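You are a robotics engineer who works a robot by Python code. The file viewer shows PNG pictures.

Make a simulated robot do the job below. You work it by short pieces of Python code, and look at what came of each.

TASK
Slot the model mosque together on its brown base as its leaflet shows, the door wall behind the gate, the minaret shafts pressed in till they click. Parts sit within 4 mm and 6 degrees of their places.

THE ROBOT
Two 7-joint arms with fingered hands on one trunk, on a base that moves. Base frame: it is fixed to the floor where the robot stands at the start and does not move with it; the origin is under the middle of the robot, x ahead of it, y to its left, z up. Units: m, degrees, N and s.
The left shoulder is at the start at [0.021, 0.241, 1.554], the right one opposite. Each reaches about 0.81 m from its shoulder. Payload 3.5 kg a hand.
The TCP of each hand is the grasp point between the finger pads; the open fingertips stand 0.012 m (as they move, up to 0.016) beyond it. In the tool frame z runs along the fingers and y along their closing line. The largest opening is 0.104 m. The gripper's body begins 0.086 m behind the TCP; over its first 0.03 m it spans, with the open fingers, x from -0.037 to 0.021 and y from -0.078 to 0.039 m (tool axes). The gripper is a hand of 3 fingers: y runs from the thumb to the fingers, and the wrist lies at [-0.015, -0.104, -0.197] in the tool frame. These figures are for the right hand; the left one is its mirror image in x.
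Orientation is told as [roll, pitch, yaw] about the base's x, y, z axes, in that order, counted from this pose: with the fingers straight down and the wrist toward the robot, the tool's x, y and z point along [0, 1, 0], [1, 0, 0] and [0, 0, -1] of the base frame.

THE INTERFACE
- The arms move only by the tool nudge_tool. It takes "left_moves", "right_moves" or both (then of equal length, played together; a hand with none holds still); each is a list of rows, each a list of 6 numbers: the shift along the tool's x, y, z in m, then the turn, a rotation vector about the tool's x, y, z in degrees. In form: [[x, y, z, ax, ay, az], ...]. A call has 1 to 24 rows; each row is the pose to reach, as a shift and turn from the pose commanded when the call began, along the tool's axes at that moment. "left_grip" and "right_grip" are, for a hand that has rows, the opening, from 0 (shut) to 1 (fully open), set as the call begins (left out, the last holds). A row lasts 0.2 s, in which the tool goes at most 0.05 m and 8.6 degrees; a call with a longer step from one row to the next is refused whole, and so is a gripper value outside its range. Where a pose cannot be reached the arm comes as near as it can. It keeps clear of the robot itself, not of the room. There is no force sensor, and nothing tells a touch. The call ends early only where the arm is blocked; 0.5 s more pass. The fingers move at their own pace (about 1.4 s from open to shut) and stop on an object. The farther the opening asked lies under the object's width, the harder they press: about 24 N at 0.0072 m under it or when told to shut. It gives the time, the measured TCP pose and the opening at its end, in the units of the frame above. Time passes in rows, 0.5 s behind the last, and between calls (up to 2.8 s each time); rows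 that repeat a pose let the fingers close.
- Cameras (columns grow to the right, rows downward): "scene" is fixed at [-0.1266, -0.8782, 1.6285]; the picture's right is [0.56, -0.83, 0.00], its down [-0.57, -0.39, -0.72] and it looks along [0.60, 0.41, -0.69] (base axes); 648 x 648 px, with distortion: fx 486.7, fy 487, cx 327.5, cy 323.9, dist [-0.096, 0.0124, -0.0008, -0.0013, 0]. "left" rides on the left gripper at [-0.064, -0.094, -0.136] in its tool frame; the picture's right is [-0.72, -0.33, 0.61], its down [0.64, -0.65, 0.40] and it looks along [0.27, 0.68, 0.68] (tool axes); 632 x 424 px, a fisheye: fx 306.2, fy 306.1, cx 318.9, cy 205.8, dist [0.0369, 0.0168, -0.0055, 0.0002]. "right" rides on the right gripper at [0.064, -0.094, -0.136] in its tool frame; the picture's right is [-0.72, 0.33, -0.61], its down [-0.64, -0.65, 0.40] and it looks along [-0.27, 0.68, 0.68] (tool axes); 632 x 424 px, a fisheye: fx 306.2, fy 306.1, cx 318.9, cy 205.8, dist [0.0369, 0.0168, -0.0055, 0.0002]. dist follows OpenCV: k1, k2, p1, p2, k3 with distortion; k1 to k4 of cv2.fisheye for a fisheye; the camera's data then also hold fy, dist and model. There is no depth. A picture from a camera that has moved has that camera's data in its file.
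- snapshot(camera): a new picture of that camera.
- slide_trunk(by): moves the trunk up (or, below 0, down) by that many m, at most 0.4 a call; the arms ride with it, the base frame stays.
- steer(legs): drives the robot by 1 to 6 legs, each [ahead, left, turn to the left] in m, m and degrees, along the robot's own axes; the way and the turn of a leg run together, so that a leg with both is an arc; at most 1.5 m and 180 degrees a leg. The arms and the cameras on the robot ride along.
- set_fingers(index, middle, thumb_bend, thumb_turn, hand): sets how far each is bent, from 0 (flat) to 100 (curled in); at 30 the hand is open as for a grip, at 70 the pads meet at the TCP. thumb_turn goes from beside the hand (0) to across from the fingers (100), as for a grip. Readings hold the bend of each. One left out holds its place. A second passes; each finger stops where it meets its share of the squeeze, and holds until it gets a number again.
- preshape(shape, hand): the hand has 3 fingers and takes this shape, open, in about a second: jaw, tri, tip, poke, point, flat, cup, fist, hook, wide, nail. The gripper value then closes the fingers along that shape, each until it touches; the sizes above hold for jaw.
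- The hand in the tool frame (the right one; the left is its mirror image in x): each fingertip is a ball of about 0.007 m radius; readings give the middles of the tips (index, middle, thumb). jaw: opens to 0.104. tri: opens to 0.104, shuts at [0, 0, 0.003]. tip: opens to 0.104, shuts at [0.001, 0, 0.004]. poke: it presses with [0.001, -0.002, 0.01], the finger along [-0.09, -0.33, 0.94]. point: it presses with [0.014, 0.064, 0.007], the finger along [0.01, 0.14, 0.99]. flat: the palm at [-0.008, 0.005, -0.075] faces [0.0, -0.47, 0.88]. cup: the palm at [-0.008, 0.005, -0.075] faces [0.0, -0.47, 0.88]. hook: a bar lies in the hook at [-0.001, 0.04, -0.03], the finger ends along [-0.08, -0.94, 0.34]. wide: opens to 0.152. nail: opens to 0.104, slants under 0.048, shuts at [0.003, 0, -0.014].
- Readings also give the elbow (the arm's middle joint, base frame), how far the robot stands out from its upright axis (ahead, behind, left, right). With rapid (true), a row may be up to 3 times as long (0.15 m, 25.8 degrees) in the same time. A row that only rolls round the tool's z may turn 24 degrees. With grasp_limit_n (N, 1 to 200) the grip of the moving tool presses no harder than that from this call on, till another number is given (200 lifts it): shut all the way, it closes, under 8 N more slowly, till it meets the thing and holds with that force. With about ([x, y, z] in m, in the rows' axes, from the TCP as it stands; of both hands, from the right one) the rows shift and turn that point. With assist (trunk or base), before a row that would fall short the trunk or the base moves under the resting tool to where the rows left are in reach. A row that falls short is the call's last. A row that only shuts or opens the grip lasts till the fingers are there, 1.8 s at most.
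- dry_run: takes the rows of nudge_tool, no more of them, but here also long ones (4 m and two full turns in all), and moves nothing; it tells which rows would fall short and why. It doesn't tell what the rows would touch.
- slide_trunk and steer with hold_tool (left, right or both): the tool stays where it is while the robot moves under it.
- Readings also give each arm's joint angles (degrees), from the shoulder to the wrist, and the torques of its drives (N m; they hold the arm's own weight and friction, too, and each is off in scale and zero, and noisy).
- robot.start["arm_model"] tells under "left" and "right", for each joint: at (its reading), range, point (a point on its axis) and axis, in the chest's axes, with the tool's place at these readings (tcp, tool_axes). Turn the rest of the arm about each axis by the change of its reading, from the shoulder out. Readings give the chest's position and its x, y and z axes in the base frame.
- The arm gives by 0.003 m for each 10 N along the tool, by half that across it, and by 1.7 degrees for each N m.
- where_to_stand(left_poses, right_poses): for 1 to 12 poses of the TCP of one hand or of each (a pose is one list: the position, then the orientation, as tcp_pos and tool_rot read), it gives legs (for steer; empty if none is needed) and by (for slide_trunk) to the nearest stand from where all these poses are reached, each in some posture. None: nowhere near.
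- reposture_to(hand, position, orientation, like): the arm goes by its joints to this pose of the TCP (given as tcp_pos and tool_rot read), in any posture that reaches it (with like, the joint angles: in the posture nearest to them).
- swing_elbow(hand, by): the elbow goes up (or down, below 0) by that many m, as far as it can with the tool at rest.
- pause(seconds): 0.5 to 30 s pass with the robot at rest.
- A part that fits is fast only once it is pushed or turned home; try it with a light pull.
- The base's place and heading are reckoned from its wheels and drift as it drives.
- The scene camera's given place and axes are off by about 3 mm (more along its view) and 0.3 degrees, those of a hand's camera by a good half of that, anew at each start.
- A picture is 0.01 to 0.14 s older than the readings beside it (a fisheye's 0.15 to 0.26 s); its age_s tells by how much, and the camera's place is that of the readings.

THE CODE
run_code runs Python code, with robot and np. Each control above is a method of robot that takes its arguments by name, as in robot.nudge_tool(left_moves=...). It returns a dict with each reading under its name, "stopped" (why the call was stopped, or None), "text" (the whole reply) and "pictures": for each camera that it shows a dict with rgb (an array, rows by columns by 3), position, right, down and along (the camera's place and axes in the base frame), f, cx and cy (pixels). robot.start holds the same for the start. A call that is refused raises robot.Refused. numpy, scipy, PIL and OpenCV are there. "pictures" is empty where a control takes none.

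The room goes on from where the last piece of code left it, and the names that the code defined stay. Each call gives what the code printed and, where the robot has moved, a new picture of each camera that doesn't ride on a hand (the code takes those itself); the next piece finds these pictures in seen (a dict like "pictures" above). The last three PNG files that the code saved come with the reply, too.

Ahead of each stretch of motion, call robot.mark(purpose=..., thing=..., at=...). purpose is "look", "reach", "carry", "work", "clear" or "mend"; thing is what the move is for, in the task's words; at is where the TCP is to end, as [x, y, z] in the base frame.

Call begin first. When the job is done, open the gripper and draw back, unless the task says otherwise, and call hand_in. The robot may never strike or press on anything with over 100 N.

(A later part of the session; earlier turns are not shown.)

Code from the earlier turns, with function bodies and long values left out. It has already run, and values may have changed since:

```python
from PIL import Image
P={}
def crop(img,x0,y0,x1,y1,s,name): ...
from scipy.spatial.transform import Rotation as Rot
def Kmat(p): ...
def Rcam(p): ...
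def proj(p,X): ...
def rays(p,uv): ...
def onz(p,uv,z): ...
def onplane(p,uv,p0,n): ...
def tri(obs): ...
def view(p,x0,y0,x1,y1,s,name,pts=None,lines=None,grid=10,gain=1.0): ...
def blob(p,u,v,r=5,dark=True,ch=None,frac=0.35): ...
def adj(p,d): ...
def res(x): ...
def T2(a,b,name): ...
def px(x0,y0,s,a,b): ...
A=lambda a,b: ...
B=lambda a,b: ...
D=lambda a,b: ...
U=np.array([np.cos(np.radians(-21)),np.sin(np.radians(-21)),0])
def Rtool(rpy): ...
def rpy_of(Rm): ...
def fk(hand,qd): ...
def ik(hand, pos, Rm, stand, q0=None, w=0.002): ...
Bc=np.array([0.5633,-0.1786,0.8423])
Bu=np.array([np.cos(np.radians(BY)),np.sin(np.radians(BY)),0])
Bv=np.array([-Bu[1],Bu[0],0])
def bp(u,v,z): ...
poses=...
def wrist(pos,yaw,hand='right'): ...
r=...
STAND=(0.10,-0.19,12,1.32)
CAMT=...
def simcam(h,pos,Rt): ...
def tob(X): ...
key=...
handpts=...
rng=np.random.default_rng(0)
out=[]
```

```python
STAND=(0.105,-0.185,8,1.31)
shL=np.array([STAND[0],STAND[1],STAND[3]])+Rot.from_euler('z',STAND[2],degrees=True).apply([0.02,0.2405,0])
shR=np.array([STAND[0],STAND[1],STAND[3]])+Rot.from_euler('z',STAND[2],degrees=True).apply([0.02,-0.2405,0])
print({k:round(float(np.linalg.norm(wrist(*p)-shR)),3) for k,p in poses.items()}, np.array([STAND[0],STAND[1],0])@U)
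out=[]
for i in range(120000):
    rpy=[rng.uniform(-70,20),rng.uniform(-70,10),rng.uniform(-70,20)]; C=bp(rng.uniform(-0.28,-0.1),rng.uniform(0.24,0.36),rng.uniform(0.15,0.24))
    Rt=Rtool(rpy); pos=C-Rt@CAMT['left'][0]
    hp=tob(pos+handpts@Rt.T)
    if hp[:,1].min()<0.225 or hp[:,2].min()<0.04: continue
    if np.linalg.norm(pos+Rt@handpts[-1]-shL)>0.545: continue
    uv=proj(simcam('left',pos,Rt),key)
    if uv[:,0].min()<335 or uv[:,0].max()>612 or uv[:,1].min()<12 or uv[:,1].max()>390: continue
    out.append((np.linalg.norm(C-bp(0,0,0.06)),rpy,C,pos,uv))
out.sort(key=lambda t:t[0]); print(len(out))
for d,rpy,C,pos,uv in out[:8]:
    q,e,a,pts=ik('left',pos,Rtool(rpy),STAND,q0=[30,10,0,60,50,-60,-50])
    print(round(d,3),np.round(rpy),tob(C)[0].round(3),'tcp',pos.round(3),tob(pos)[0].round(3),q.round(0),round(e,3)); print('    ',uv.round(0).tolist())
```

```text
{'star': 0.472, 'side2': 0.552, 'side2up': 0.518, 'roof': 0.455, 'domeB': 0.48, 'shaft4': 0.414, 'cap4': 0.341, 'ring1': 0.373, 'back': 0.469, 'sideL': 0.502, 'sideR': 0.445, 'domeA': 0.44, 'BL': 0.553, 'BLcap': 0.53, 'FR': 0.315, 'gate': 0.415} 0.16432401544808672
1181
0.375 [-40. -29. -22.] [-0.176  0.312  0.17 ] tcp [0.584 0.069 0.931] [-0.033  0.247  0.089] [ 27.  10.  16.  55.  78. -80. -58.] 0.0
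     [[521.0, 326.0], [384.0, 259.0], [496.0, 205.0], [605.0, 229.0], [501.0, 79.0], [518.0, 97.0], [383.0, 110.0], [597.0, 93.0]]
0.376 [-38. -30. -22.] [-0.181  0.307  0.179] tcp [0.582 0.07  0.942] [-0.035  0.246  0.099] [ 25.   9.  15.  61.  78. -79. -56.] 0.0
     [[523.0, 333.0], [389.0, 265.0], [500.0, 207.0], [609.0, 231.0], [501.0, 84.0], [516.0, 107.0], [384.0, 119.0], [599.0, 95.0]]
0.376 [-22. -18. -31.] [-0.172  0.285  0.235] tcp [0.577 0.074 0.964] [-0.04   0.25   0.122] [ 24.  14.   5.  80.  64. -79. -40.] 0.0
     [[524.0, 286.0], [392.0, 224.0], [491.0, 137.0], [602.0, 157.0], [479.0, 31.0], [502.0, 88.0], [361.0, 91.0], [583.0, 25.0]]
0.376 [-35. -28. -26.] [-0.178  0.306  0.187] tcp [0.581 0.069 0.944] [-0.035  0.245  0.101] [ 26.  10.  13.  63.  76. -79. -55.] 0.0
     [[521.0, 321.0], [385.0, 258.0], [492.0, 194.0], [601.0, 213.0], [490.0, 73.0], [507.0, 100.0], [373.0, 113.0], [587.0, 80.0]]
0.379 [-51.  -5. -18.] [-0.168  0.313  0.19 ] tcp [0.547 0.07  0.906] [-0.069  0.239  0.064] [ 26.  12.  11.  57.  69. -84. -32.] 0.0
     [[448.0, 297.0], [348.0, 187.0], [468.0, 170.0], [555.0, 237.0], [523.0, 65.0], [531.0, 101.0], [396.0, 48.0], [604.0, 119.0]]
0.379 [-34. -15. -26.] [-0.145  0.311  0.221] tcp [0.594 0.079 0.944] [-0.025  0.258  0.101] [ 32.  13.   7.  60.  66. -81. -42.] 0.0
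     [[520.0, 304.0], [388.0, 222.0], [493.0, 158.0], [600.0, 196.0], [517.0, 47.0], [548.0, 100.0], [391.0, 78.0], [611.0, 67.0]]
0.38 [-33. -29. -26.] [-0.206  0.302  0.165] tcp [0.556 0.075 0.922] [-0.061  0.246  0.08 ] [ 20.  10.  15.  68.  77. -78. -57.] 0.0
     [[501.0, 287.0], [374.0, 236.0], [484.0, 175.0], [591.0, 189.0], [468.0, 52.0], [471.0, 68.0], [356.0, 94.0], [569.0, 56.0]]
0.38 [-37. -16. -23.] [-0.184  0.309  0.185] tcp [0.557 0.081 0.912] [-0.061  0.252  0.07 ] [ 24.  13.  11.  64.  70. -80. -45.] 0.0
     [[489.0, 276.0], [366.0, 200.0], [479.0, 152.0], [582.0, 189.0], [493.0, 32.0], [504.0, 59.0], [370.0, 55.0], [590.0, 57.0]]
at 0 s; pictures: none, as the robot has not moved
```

```python
from scipy.spatial.transform import Slerp
r=robot.snapshot(camera='left'); print(r['left_tcp_pos'],r['left_tool_rot'],r['right_tcp_pos'],r['pictures']['left']['position'])
for h in('left','right'):
    p0=np.array(robot.start[h+'_tcp_pos']); p=Rot.from_euler('z',8,degrees=True).apply(p0)+[0.105,-0.185,0]
    q=robot.start[h+'_joint angles']
    for z in (1.5,1.43,1.37,1.31):
        q,e,a,pts=ik(h,p,Rtool([0,0,8]),(0.105,-0.185,8,z),q0=q); print(h,p.round(3),z,q.round(0),round(e,3),pts[3].round(2))
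CMD={}; LAST={}
def meas(r,h): return np.array(r[h+'_tcp_pos'],float),Rtool(r[h+'_tool_rot'])
def sync(r,h): CMD[h]=meas(r,h)
def plan(h,wps,v=0.045,w=8.0,blend=0.03,vend=None,start=None,acc=0.018):
    """wps: list of (pos,R or None[,vmax]); returns poses, one per row, on a corner-rounded path with eased ends"""
    p0,Rc=CMD[h] if start is None else start
    Ps=[np.array(p0,float)];Rs=[Rc];Vs=[]
    for wp in wps:
        Ps.append(np.array(wp[0],float)); Rs.append(Rs[-1] if wp[1] is None else wp[1]); Vs.append(wp[2] if len(wp)>2 else v)
    pp=[Ps[0]];rr=[Rs[0]];vv=[Vs[0]]
    n=len(Ps)
    def Rint(i,t): return Rs[i]@Rot.from_rotvec(t*Rot.from_matrix(Rs[i].T@Rs[i+1]).as_rotvec()).as_matrix()
    Ls=[np.linalg.norm(Ps[i+1]-Ps[i]) for i in range(n-1)]
    bl=[0]+[min(blend,0.45*Ls[i-1],0.45*Ls[i]) for i in range(1,n-1)]+[0]
    for i in range(n-1):
        a=bl[i]/max(Ls[i],1e-9); b=1-bl[i+1]/max(Ls[i],1e-9)
        for t in np.linspace(a,b,60)[1:]:
            pp.append(Ps[i]+(Ps[i+1]-Ps[i])*t); rr.append(Rint(i,t)); vv.append(Vs[i])
        if i<n-2 and bl[i+1]>0:
            a2=bl[i+1]/Ls[i+1]; A_=pp[-1]; Ra=rr[-1]; C_=Ps[i+1]+(Ps[i+2]-Ps[i+1])*a2; Rb=Rint(i+1,a2)
            for t in np.linspace(0,1,20)[1:]:
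                pp.append((1-t)**2*A_+2*t*(1-t)*Ps[i+1]+t*t*C_); rr.append(Ra@Rot.from_rotvec(t*Rot.from_matrix(Ra.T@Rb).as_rotvec()).as_matrix()); vv.append(max(Vs[i],Vs[i+1]))
    pp=np.array(pp); rq=Rot.from_matrix(np.array(rr)); vv=np.array(vv)
    ds=np.linalg.norm(np.diff(pp,axis=0),axis=1); da=np.degrees((rq[:-1].inv()*rq[1:]).magnitude())
    de=np.maximum(np.maximum(ds,da/w*v),1e-9); s=np.r_[0,np.cumsum(de)]
    vel=vv.copy(); vel[0]=min(vel[0],0.008); vel[-1]=min(vel[-1],0.006 if vend is None else vend)
    for i in range(1,len(vel)): vel[i]=min(vel[i],np.sqrt(vel[i-1]**2+2*acc*de[i-1]))
    for i in range(len(vel)-2,-1,-1): vel[i]=min(vel[i],np.sqrt(vel[i+1]**2+2*acc*de[i]))
    t=np.r_[0,np.cumsum(de/(0.5*(vel[1:]+vel[:-1])))]; N=max(1,int(np.ceil(t[-1]-1e-6)))
    ts=np.linspace(0,t[-1],N+1)[1:]; ts[-1]=t[-1]
    Pn=np.stack([np.interp(ts,t,pp[:,k]) for k in range(3)],1); Rn=Slerp(t,rq)(ts).as_matrix()
    return list(zip(Pn,Rn))
def rows_of(h,ps,start=None):
    p0,Rc=CMD[h] if start is None else start
    return [[float(x) for x in np.r_[Rc.T@(p-p0),np.degrees(Rot.from_matrix(Rc.T@Rm).as_rotvec())]] for p,Rm in ps]
def report(r,h):
    p,Rm=meas(r,h); pc,Rc=CMD[h]
    print(f"t={r['clock']} {h} stop={r['stopped']} cmd={pc.round(4)} rpy={rpy_of(Rc).round(1)} err(mm)={((p-pc)*1000).round(1)} rot err={np.degrees(Rot.from_matrix(Rm@Rc.T).as_rotvec()).round(1)} w={r[h+'_width']} q={r[h+'_joint angles']} elbow={r[h+'_elbow']}")
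def run(h,ps,grip=None,quiet=False,**kw):
    global LAST
    nch=int(np.ceil(len(ps)/24)); sz=int(np.ceil(len(ps)/nch))
    for c in range(nch):
        ch=ps[c*sz:(c+1)*sz]; a={h+'_moves':rows_of(h,ch)}; a.update(kw)
        if grip is not None and c==0: a[h+'_grip']=float(grip)
        r=robot.nudge_tool(**a); CMD[h]=(np.array(ch[-1][0]),np.array(ch[-1][1])); LAST=r
        if r['stopped']: print('STOPPED',r['text']); report(r,h); raise RuntimeError('stopped')
    if not quiet: report(r,h)
    return r
def go(h,wps,grip=None,nk={},**kw): return run(h,plan(h,wps,**kw),grip=grip,**nk)
def dry(h,ps):
    for c in range(0,len(ps),24):
        print(robot.dry_run(**{h+'_moves':rows_of(h,ps[c:c+24])})['text'])
def snap(c):
    r=robot.snapshot(camera=c); p=dict(r['pictures'][c]); p['r']={k:v for k,v in r.items() if k not in('pictures','text')}
    if c in CMD: p['cmd']=CMD[c]
    HIST.append((c,p)); return p
HIST=[]
```

```text
Traceback (most recent call last):
  File "code13", line 3, in <module>
    r=robot.snapshot(camera='left'); print(r['left_tcp_pos'],r['left_tool_rot'],r['right_tcp_pos'],r['pictures']['left']['position'])
                                           ~^^^^^^^^^^^^^^^^
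KeyError: 'left_tcp_pos'
at 0 s; pictures: none, as the robot has not moved
```

```python
r=robot.snapshot(camera='left'); print(r.keys(),r['text'],r['pictures']['left']['position'])
for h in('left','right'):
    p0=np.array(robot.start[h+'_tcp_pos']); p=Rot.from_euler('z',8,degrees=True).apply(p0)+[0.105,-0.185,0]
    q=robot.start[h+'_joint angles']
    for z in (1.5,1.43,1.37,1.31):
        q,e,a,pts=ik(h,p,Rtool([0,0,8]),(0.105,-0.185,8,z),q0=q); print(h,p.round(3),z,q.round(0),round(e,3),pts[3].round(2))
CMD={}; LAST={}
def meas(r,h): return np.array(r[h+'_tcp_pos'],float),Rtool(r[h+'_tool_rot'])
def sync(r,h): CMD[h]=meas(r,h)
def plan(h,wps,v=0.045,w=8.0,blend=0.03,vend=None,start=None,acc=0.018):
    """wps: list of (pos,R or None[,vmax]); returns poses, one per row, on a corner-rounded path with eased ends"""
    p0,Rc=CMD[h] if start is None else start
    Ps=[np.array(p0,float)];Rs=[Rc];Vs=[]
    for wp in wps:
        Ps.append(np.array(wp[0],float)); Rs.append(Rs[-1] if wp[1] is None else wp[1]); Vs.append(wp[2] if len(wp)>2 else v)
    pp=[Ps[0]];rr=[Rs[0]];vv=[Vs[0]]
    n=len(Ps)
    def Rint(i,t): return Rs[i]@Rot.from_rotvec(t*Rot.from_matrix(Rs[i].T@Rs[i+1]).as_rotvec()).as_matrix()
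    Ls=[np.linalg.norm(Ps[i+1]-Ps[i]) for i in range(n-1)]
    bl=[0]+[min(blend,0.45*Ls[i-1],0.45*Ls[i]) for i in range(1,n-1)]+[0]
    for i in range(n-1):
        a=bl[i]/max(Ls[i],1e-9); b=1-bl[i+1]/max(Ls[i],1e-9)
        for t in np.linspace(a,b,60)[1:]:
            pp.append(Ps[i]+(Ps[i+1]-Ps[i])*t); rr.append(Rint(i,t)); vv.append(Vs[i])
        if i<n-2 and bl[i+1]>0:
            a2=bl[i+1]/Ls[i+1]; A_=pp[-1]; Ra=rr[-1]; C_=Ps[i+1]+(Ps[i+2]-Ps[i+1])*a2; Rb=Rint(i+1,a2)
            for t in np.linspace(0,1,20)[1:]:
                pp.append((1-t)**2*A_+2*t*(1-t)*Ps[i+1]+t*t*C_); rr.append(Ra@Rot.from_rotvec(t*Rot.from_matrix(Ra.T@Rb).as_rotvec()).as_matrix()); vv.append(max(Vs[i],Vs[i+1]))
    pp=np.array(pp); rq=Rot.from_matrix(np.array(rr)); vv=np.array(vv)
    ds=np.linalg.norm(np.diff(pp,axis=0),axis=1); da=np.degrees((rq[:-1].inv()*rq[1:]).magnitude())
    de=np.maximum(np.maximum(ds,da/w*v),1e-9); s=np.r_[0,np.cumsum(de)]
    vel=vv.copy(); vel[0]=min(vel[0],0.008); vel[-1]=min(vel[-1],0.006 if vend is None else vend)
    for i in range(1,len(vel)): vel[i]=min(vel[i],np.sqrt(vel[i-1]**2+2*acc*de[i-1]))
    for i in range(len(vel)-2,-1,-1): vel[i]=min(vel[i],np.sqrt(vel[i+1]**2+2*acc*de[i]))
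    t=np.r_[0,np.cumsum(de/(0.5*(vel[1:]+vel[:-1])))]; N=max(1,int(np.ceil(t[-1]-1e-6)))
    ts=np.linspace(0,t[-1],N+1)[1:]; ts[-1]=t[-1]
    Pn=np.stack([np.interp(ts,t,pp[:,k]) for k in range(3)],1); Rn=Slerp(t,rq)(ts).as_matrix()
    return list(zip(Pn,Rn))
def rows_of(h,ps,start=None):
    p0,Rc=CMD[h] if start is None else start
    return [[float(x) for x in np.r_[Rc.T@(p-p0),np.degrees(Rot.from_matrix(Rc.T@Rm).as_rotvec())]] for p,Rm in ps]
def report(r,h):
    p,Rm=meas(r,h); pc,Rc=CMD[h]
    print(f"t={r['clock']} {h} stop={r['stopped']} cmd={pc.round(4)} rpy={rpy_of(Rc).round(1)} err(mm)={((p-pc)*1000).round(1)} rot err={np.degrees(Rot.from_matrix(Rm@Rc.T).as_rotvec()).round(1)} w={r[h+'_width']} q={r[h+'_joint angles']} elbow={r[h+'_elbow']}")
def run(h,ps,grip=None,quiet=False,**kw):
    global LAST
    nch=int(np.ceil(len(ps)/24)); sz=int(np.ceil(len(ps)/nch))
    for c in range(nch):
        ch=ps[c*sz:(c+1)*sz]; a={h+'_moves':rows_of(h,ch)}; a.update(kw)
        if grip is not None and c==0: a[h+'_grip']=float(grip)
        r=robot.nudge_tool(**a); CMD[h]=(np.array(ch[-1][0]),np.array(ch[-1][1])); LAST=r
        if r['stopped']: print('STOPPED',r['text']); report(r,h); raise RuntimeError('stopped')
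    if not quiet: report(r,h)
    return r
def go(h,wps,grip=None,nk={},**kw): return run(h,plan(h,wps,**kw),grip=grip,**nk)
def dry(h,ps):
    print(robot.dry_run(**{h+'_moves':rows_of(h,ps if len(ps)<=24 else ps[(len(ps)-1)%2::2])})['text'])
HIST=[]
def snap(c):
    r=robot.snapshot(camera=c); p=dict(r['pictures'][c]); p['r']={k:v for k,v in LAST.items() if k not in('pictures','text')}
    if c in CMD: p['cmd']=CMD[c]
    HIST.append((c,p)); return p
```

```text
dict_keys(['stopped', 'text', 'taken', 'pictures']) taken [ 0.1872 -0.0935  1.2241]
left [ 0.389 -0.177  1.089] 1.5 [ 10.   4. -66. 113. -23. -97.  61.] 0.0 [0.16 0.06 1.2 ]
left [ 0.389 -0.177  1.089] 1.43 [  14.   -1.  -65.  122.  -23. -110.   55.] 0.0 [0.18 0.04 1.14]
left [ 0.389 -0.177  1.089] 1.37 [   3.  -16.  -56.  127.  -39. -112.   31.] 0.0 [ 0.14 -0.04  1.09]
left [ 0.389 -0.177  1.089] 1.31 [   2.  -20.  -56.  133.  -45. -112.   23.] 0.014 [ 0.13 -0.06  1.04]
right [ 0.316 -0.738  1.135] 1.5 [-33.  19.  71. 108.  68. -85. -49.] 0.0 [ 0.03 -0.56  1.26]
right [ 0.316 -0.738  1.135] 1.43 [-35.  25.  78. 114.  74. -92. -40.] 0.0 [ 0.03 -0.59  1.21]
right [ 0.316 -0.738  1.135] 1.37 [-37.  31.  84. 117.  79. -98. -33.] 0.0 [ 0.04 -0.62  1.17]
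right [ 0.316 -0.738  1.135] 1.31 [ -39.   38.   92.  117.   85. -105.  -26.] 0.0 [ 0.05 -0.65  1.14]
at 0 s; pictures: none, as the robot has not moved
```

```python
robot.mark(purpose='reach',thing='back wall (stand from which tray and base are in reach)',at=[0.316,-0.738,1.015])
r=robot.steer(legs=[[0.091,-0.193,8]]); print(r['text'])
if not r['stopped']:
    r=robot.slide_trunk(by=-0.115); print(r['stopped'],r['right_tcp_pos'],r['left_tcp_pos'])
    r=robot.slide_trunk(by=-0.129,hold_tool='both'); print(r['text'])
LAST=r; sync(r,'left'); sync(r,'right')
a=snap('left'); b=snap('right')
Image.fromarray(a['rgb']).resize((1264,848),Image.BICUBIC).save('a.png');Image.fromarray(b['rgb']).resize((1264,848),Image.BICUBIC).save('b.png')
```

```text
clock: 2.2
left_tcp_pos: [0.3879, -0.1741, 1.0878]
left_tool_rot: [-0.1, 0.0, 8.1]
left_width: 0.1035
left_shape: jaw
left_bend: [30.0, 30.0, 30.0, 97.0]
left_fingertips: [[-0.006, 0.0584, 0.0029], [0.0112, 0.0586, 0.0044], [-0.0002, -0.0589, 0.0017]]
left_joint angles: [8.3, 5.4, -67.5, 103.9, -24.5, -87.5, 66.4]
left_joint torques: [3.12, -6.84, 1.82, 4.72, -0.49, 0.3, 0.08]
left_elbow: [0.1424, 0.0668, 1.2573]
right_tcp_pos: [0.3175, -0.7354, 1.1371]
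right_tool_rot: [0.0, 0.0, 7.9]
right_width: 0.1036
right_shape: jaw
right_bend: [30.0, 30.0, 30.0, 97.0]
right_fingertips: [[0.0062, 0.0577, 0.0034], [-0.0113, 0.0587, 0.0043], [0.0004, -0.0593, 0.0021]]
right_joint angles: [-30.8, 16.7, 67.1, 100.5, 65.8, -78.9, -56.2]
right_joint torques: [-2.14, 6.97, 3.39, 5.16, 0.51, 0.25, -0.01]
right_elbow: [0.0407, -0.5478, 1.3046]
trunk travel left (down, up): [-0.648, 0.106]
robot x, y, heading: [0.1032, -0.184, 8.3]
stands out: [0.358, 0.24, 0.308, 0.641]
chest position: [0.1059, -0.1813, 1.5544]
chest axes: [[0.9903, 0.1392, -0.0021], [-0.1392, 0.9903, -0.0005], [0.002, 0.0008, 1.0]]
None [0.3154, -0.7358, 1.0217] [0.3887, -0.1737, 0.9736]
clock: 5.0
left_tcp_pos: [0.3887, -0.1738, 0.9733]
left_tool_rot: [-0.1, 0.0, 8.1]
left_width: 0.1035
left_shape: jaw
left_bend: [30.0, 30.0, 30.0, 97.0]
left_fingertips: [[-0.006, 0.0584, 0.0029], [0.0112, 0.0586, 0.0044], [-0.0002, -0.0589, 0.0017]]
left_joint angles: [8.5, 5.5, -67.7, 105.6, -25.0, -88.8, 65.9]
left_joint torques: [3.2, -7.49, 1.75, 4.44, -0.49, 0.39, 0.11]
left_elbow: [0.1464, 0.0699, 1.1354]
left hand out of reach, approached as far as the arm can: row 1
right_tcp_pos: [0.3152, -0.7357, 1.0213]
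right_tool_rot: [0.0, 0.0, 7.9]
right_width: 0.1036
right_shape: jaw
right_bend: [30.0, 30.0, 30.0, 97.0]
right_fingertips: [[0.0062, 0.0577, 0.0034], [-0.0113, 0.0587, 0.0043], [0.0004, -0.0593, 0.0021]]
right_joint angles: [-41.8, 21.5, 61.4, 101.5, 74.7, -68.1, -51.6]
right_joint torques: [-2.89, 6.8, 4.17, 4.09, 0.42, 0.36, -0.06]
right_elbow: [0.0109, -0.5728, 1.2241]
trunk travel left (down, up): [-0.528, 0.226]
robot x, y, heading: [0.1033, -0.1841, 8.3]
stands out: [0.358, 0.24, 0.308, 0.642]
chest position: [0.11, -0.1809, 1.4345]
chest axes: [[0.9901, 0.1393, -0.0161], [-0.1393, 0.9903, 0.0], [0.0159, 0.0022, 0.9999]]
at 5 s; pictures: scene, a.png, b.png
```

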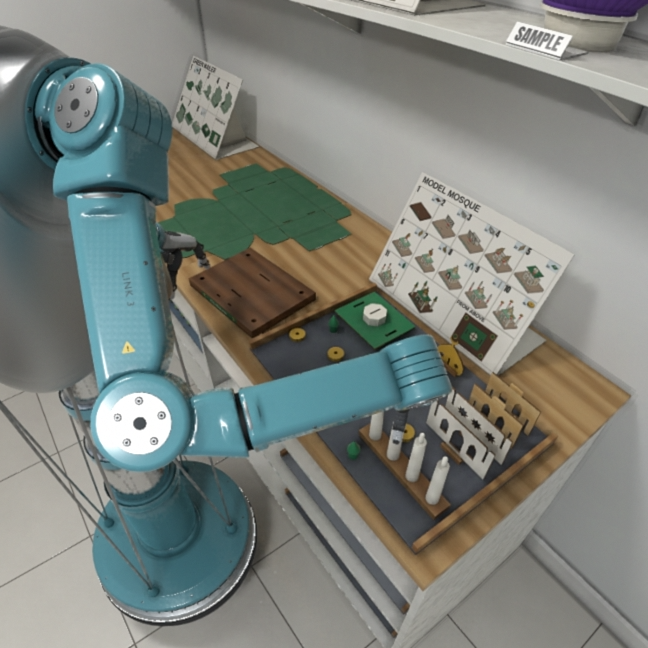

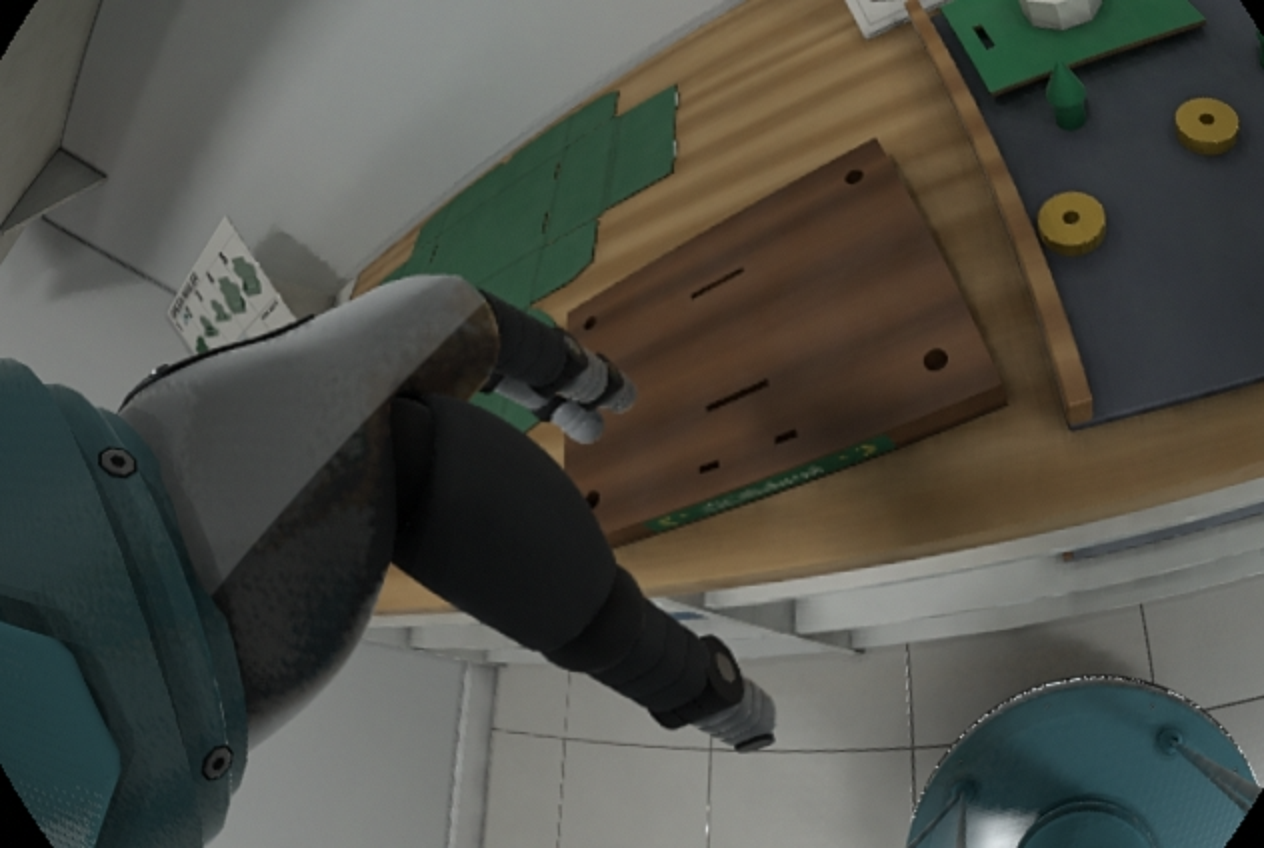

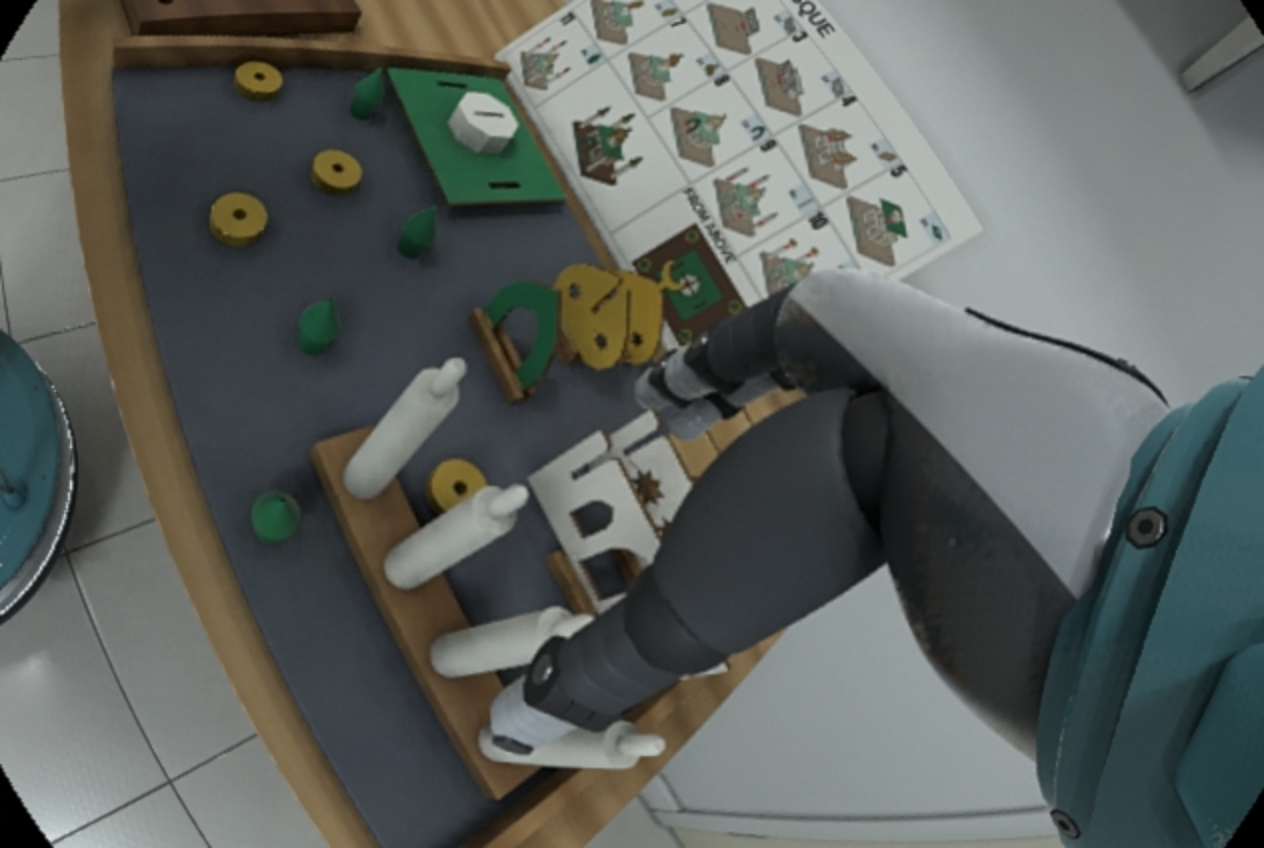

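```python
L2,R2=a,b
view(R2,240,0,500,190,5,'a.png',grid=0)
RL=Rtool([-33,-25,-26]); CL=bp(-0.185,0.31,0.185); posL=CL-RL@CAMT['left'][0]
print(posL,tob(posL+handpts@RL.T).round(3),proj(simcam('left',posL,RL),key).round(0).tolist())
psL=plan('left',[(posL+[0,0,0.1245],RL)]); print(len(psL)); dry('left',psL)
view(L2,270,50,530,290,5,'b.png',pts=[bp(-0.074,0.11,0),bp(0.074,0.11,0),bp(0.074,-0.11,0),bp(-0.074,-0.11,0)],gain=1.4)
```

```text
[0.5722 0.0802 0.9321] [[ 0.014  0.234  0.11 ]
 [-0.102  0.263  0.054]
 [ 0.013  0.257  0.144]
 [-0.02   0.33   0.168]
 [-0.045  0.285  0.197]
 [-0.125  0.356  0.117]
 [-0.151  0.311  0.147]
 [-0.194  0.294  0.195]
 [-0.173  0.41   0.188]] [[516.0, 293.0], [384.0, 233.0], [490.0, 171.0], [598.0, 191.0], [487.0, 51.0], [501.0, 76.0], [371.0, 90.0], [584.0, 59.0]]
9
every row is in reach
left fingertips at the last pose, as now bent (base frame): [[0.616, 0.051, 1.082], [0.627, 0.061, 1.073], [0.524, 0.102, 1.03]]
at 5 s; pictures: scene, a.png, b.png
```

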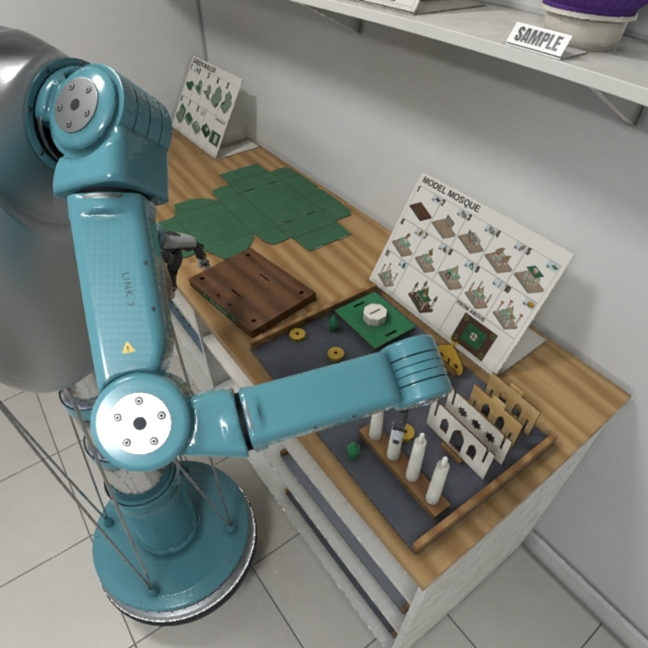

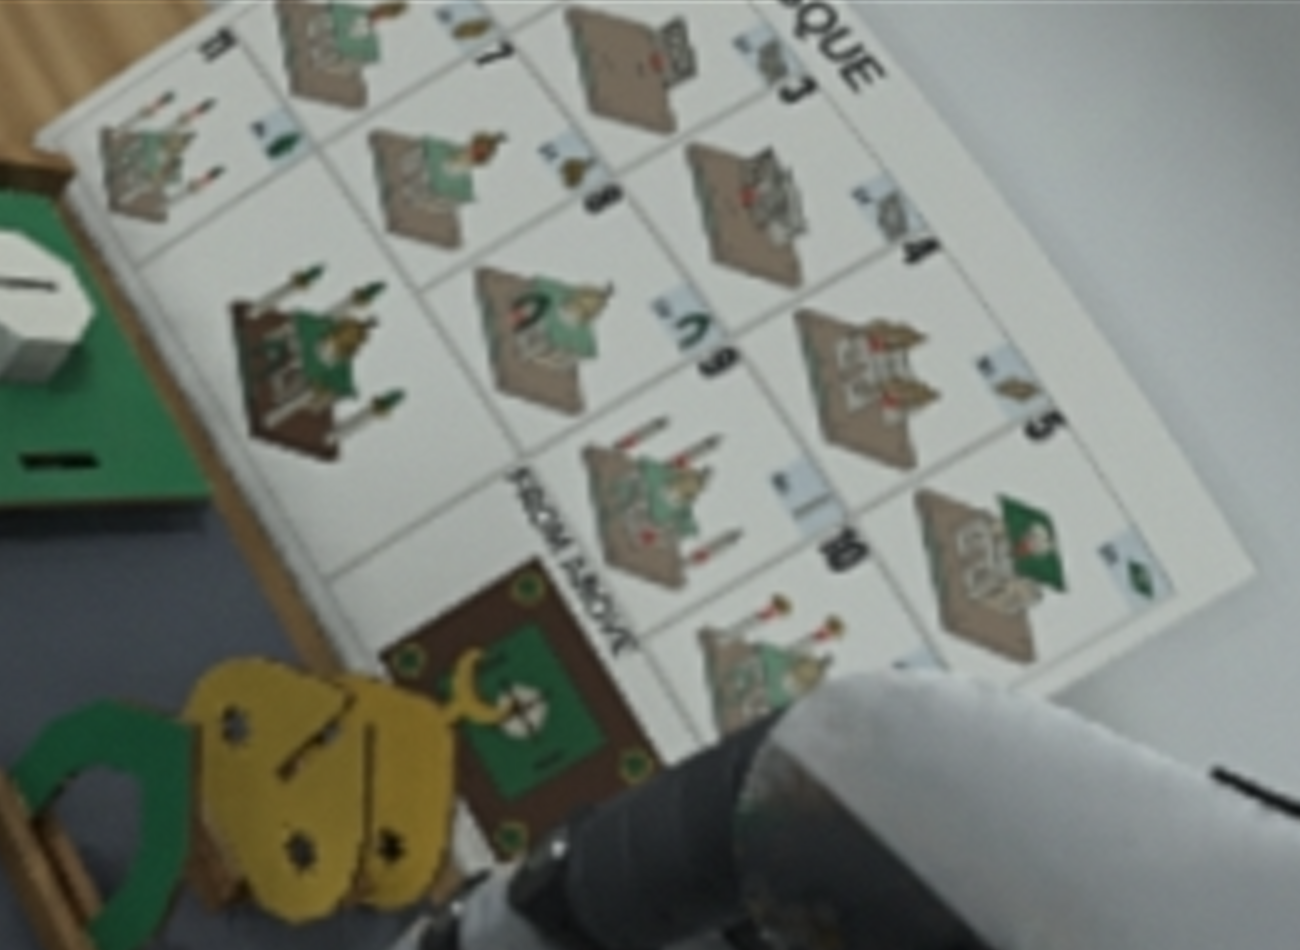

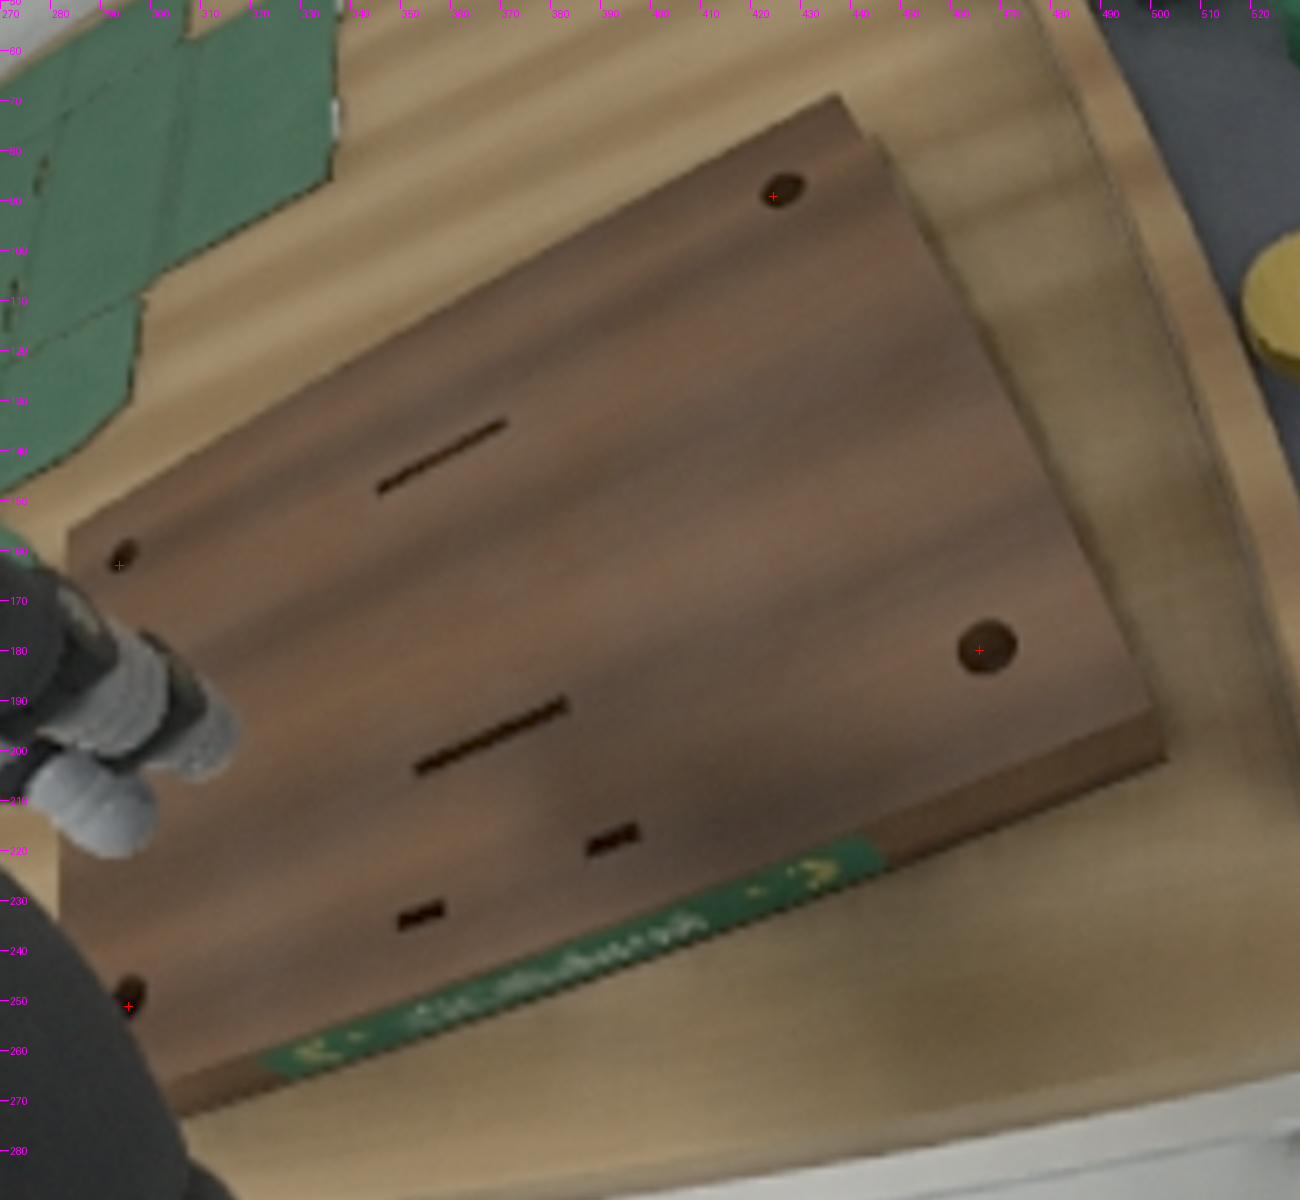

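```python
robot.mark(purpose='look',thing='brown base (left hand out of the way, its camera on the slots)',at=[float(x) for x in posL])
r=run('left',psL)
L3=snap('left')
r=robot.slide_trunk(by=-0.1245,hold_tool='right'); print(r['text'])
LAST=r; sync(r,'left'); sync(r,'right')
L4=snap('left'); R4=snap('right')
view(L4,0,0,632,424,2,'a.png',grid=20,pts=[bp(-0.074,0.11,0),bp(0.074,0.11,0),bp(0.074,-0.11,0),bp(-0.074,-0.11,0)])
```

```text
t=8.1 left stop=None cmd=[0.5722 0.0802 1.0566] rpy=[-33. -25. -26.] err(mm)=[-1.4  0.5  1. ] rot err=[-0.  -0.2 -0.4] w=0.1035 q=[78.4, 42.5, -132.3, 67.3, 41.9, 43.0, 68.7] elbow=[0.2961, 0.2769, 1.3651]
clock: 10.6
left_tcp_pos: [0.5731, 0.0801, 0.9342]
left_tool_rot: [-32.8, -25.1, -26.3]
left_width: 0.1035
left_shape: jaw
left_bend: [30.0, 30.0, 30.0, 97.0]
left_fingertips: [[-0.006, 0.0584, 0.0029], [0.0112, 0.0586, 0.0044], [-0.0002, -0.0589, 0.0017]]
left_joint angles: [65.8, 50.9, -102.9, 72.7, 10.9, 34.8, 84.6]
left_joint torques: [7.71, 3.56, 6.23, 0.25, 0.44, 0.66, 0.03]
left_elbow: [0.2627, 0.3021, 1.2041]
right_tcp_pos: [0.316, -0.7345, 1.0214]
right_tool_rot: [0.0, 0.0, 7.9]
right_width: 0.1036
right_shape: jaw
right_bend: [30.0, 30.0, 30.0, 97.0]
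right_fingertips: [[0.0062, 0.0577, 0.0034], [-0.0113, 0.0587, 0.0043], [0.0004, -0.0593, 0.0021]]
right_joint angles: [-49.1, 26.0, 77.5, 114.5, 84.4, -79.0, -39.0]
right_joint torques: [-3.85, 5.85, 4.56, 3.1, 0.33, 0.44, -0.06]
right_elbow: [0.0023, -0.6001, 1.1438]
trunk travel left (down, up): [-0.404, 0.35]
robot x, y, heading: [0.1033, -0.1841, 8.3]
stands out: [0.57, 0.24, 0.523, 0.641]
chest position: [0.1273, -0.179, 1.3098]
chest axes: [[0.9885, 0.139, -0.0595], [-0.1393, 0.9903, 0.0], [0.0589, 0.0083, 0.9982]]
at 11 s; pictures: scene, a.png
```

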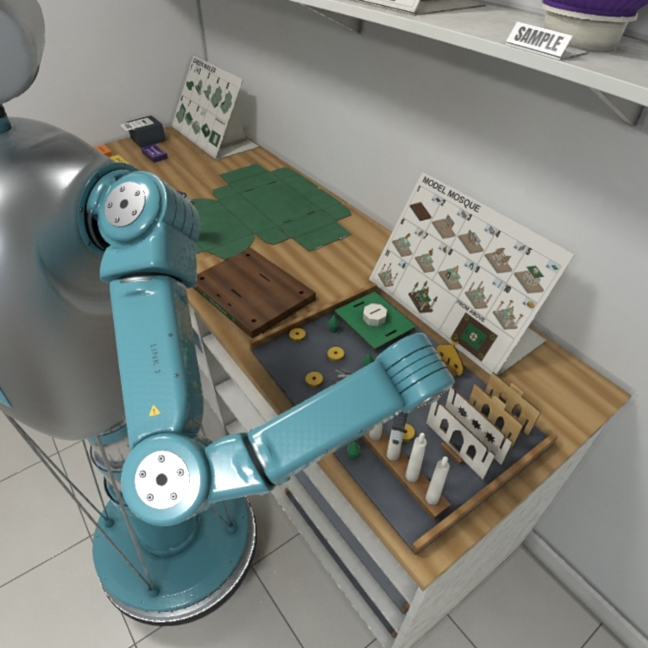

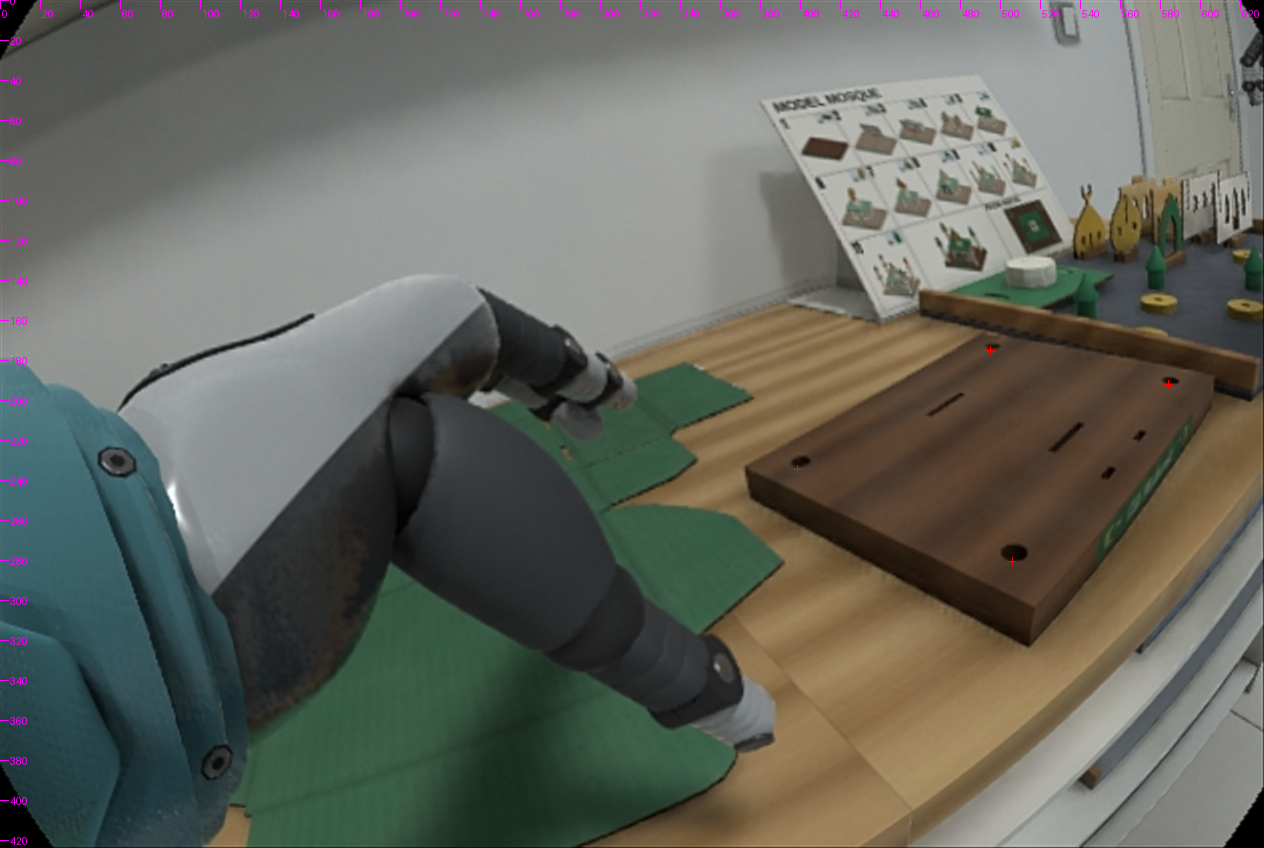

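```python
view(R4,230,120,380,320,6,'a.png',gain=1.3)
view(L4,490,70,632,180,9,'b.png',gain=1.2)
view(L3,0,0,632,424,2,'c.png',grid=20)
```

```text
at 11 s; pictures: a.png, b.png, c.png
```

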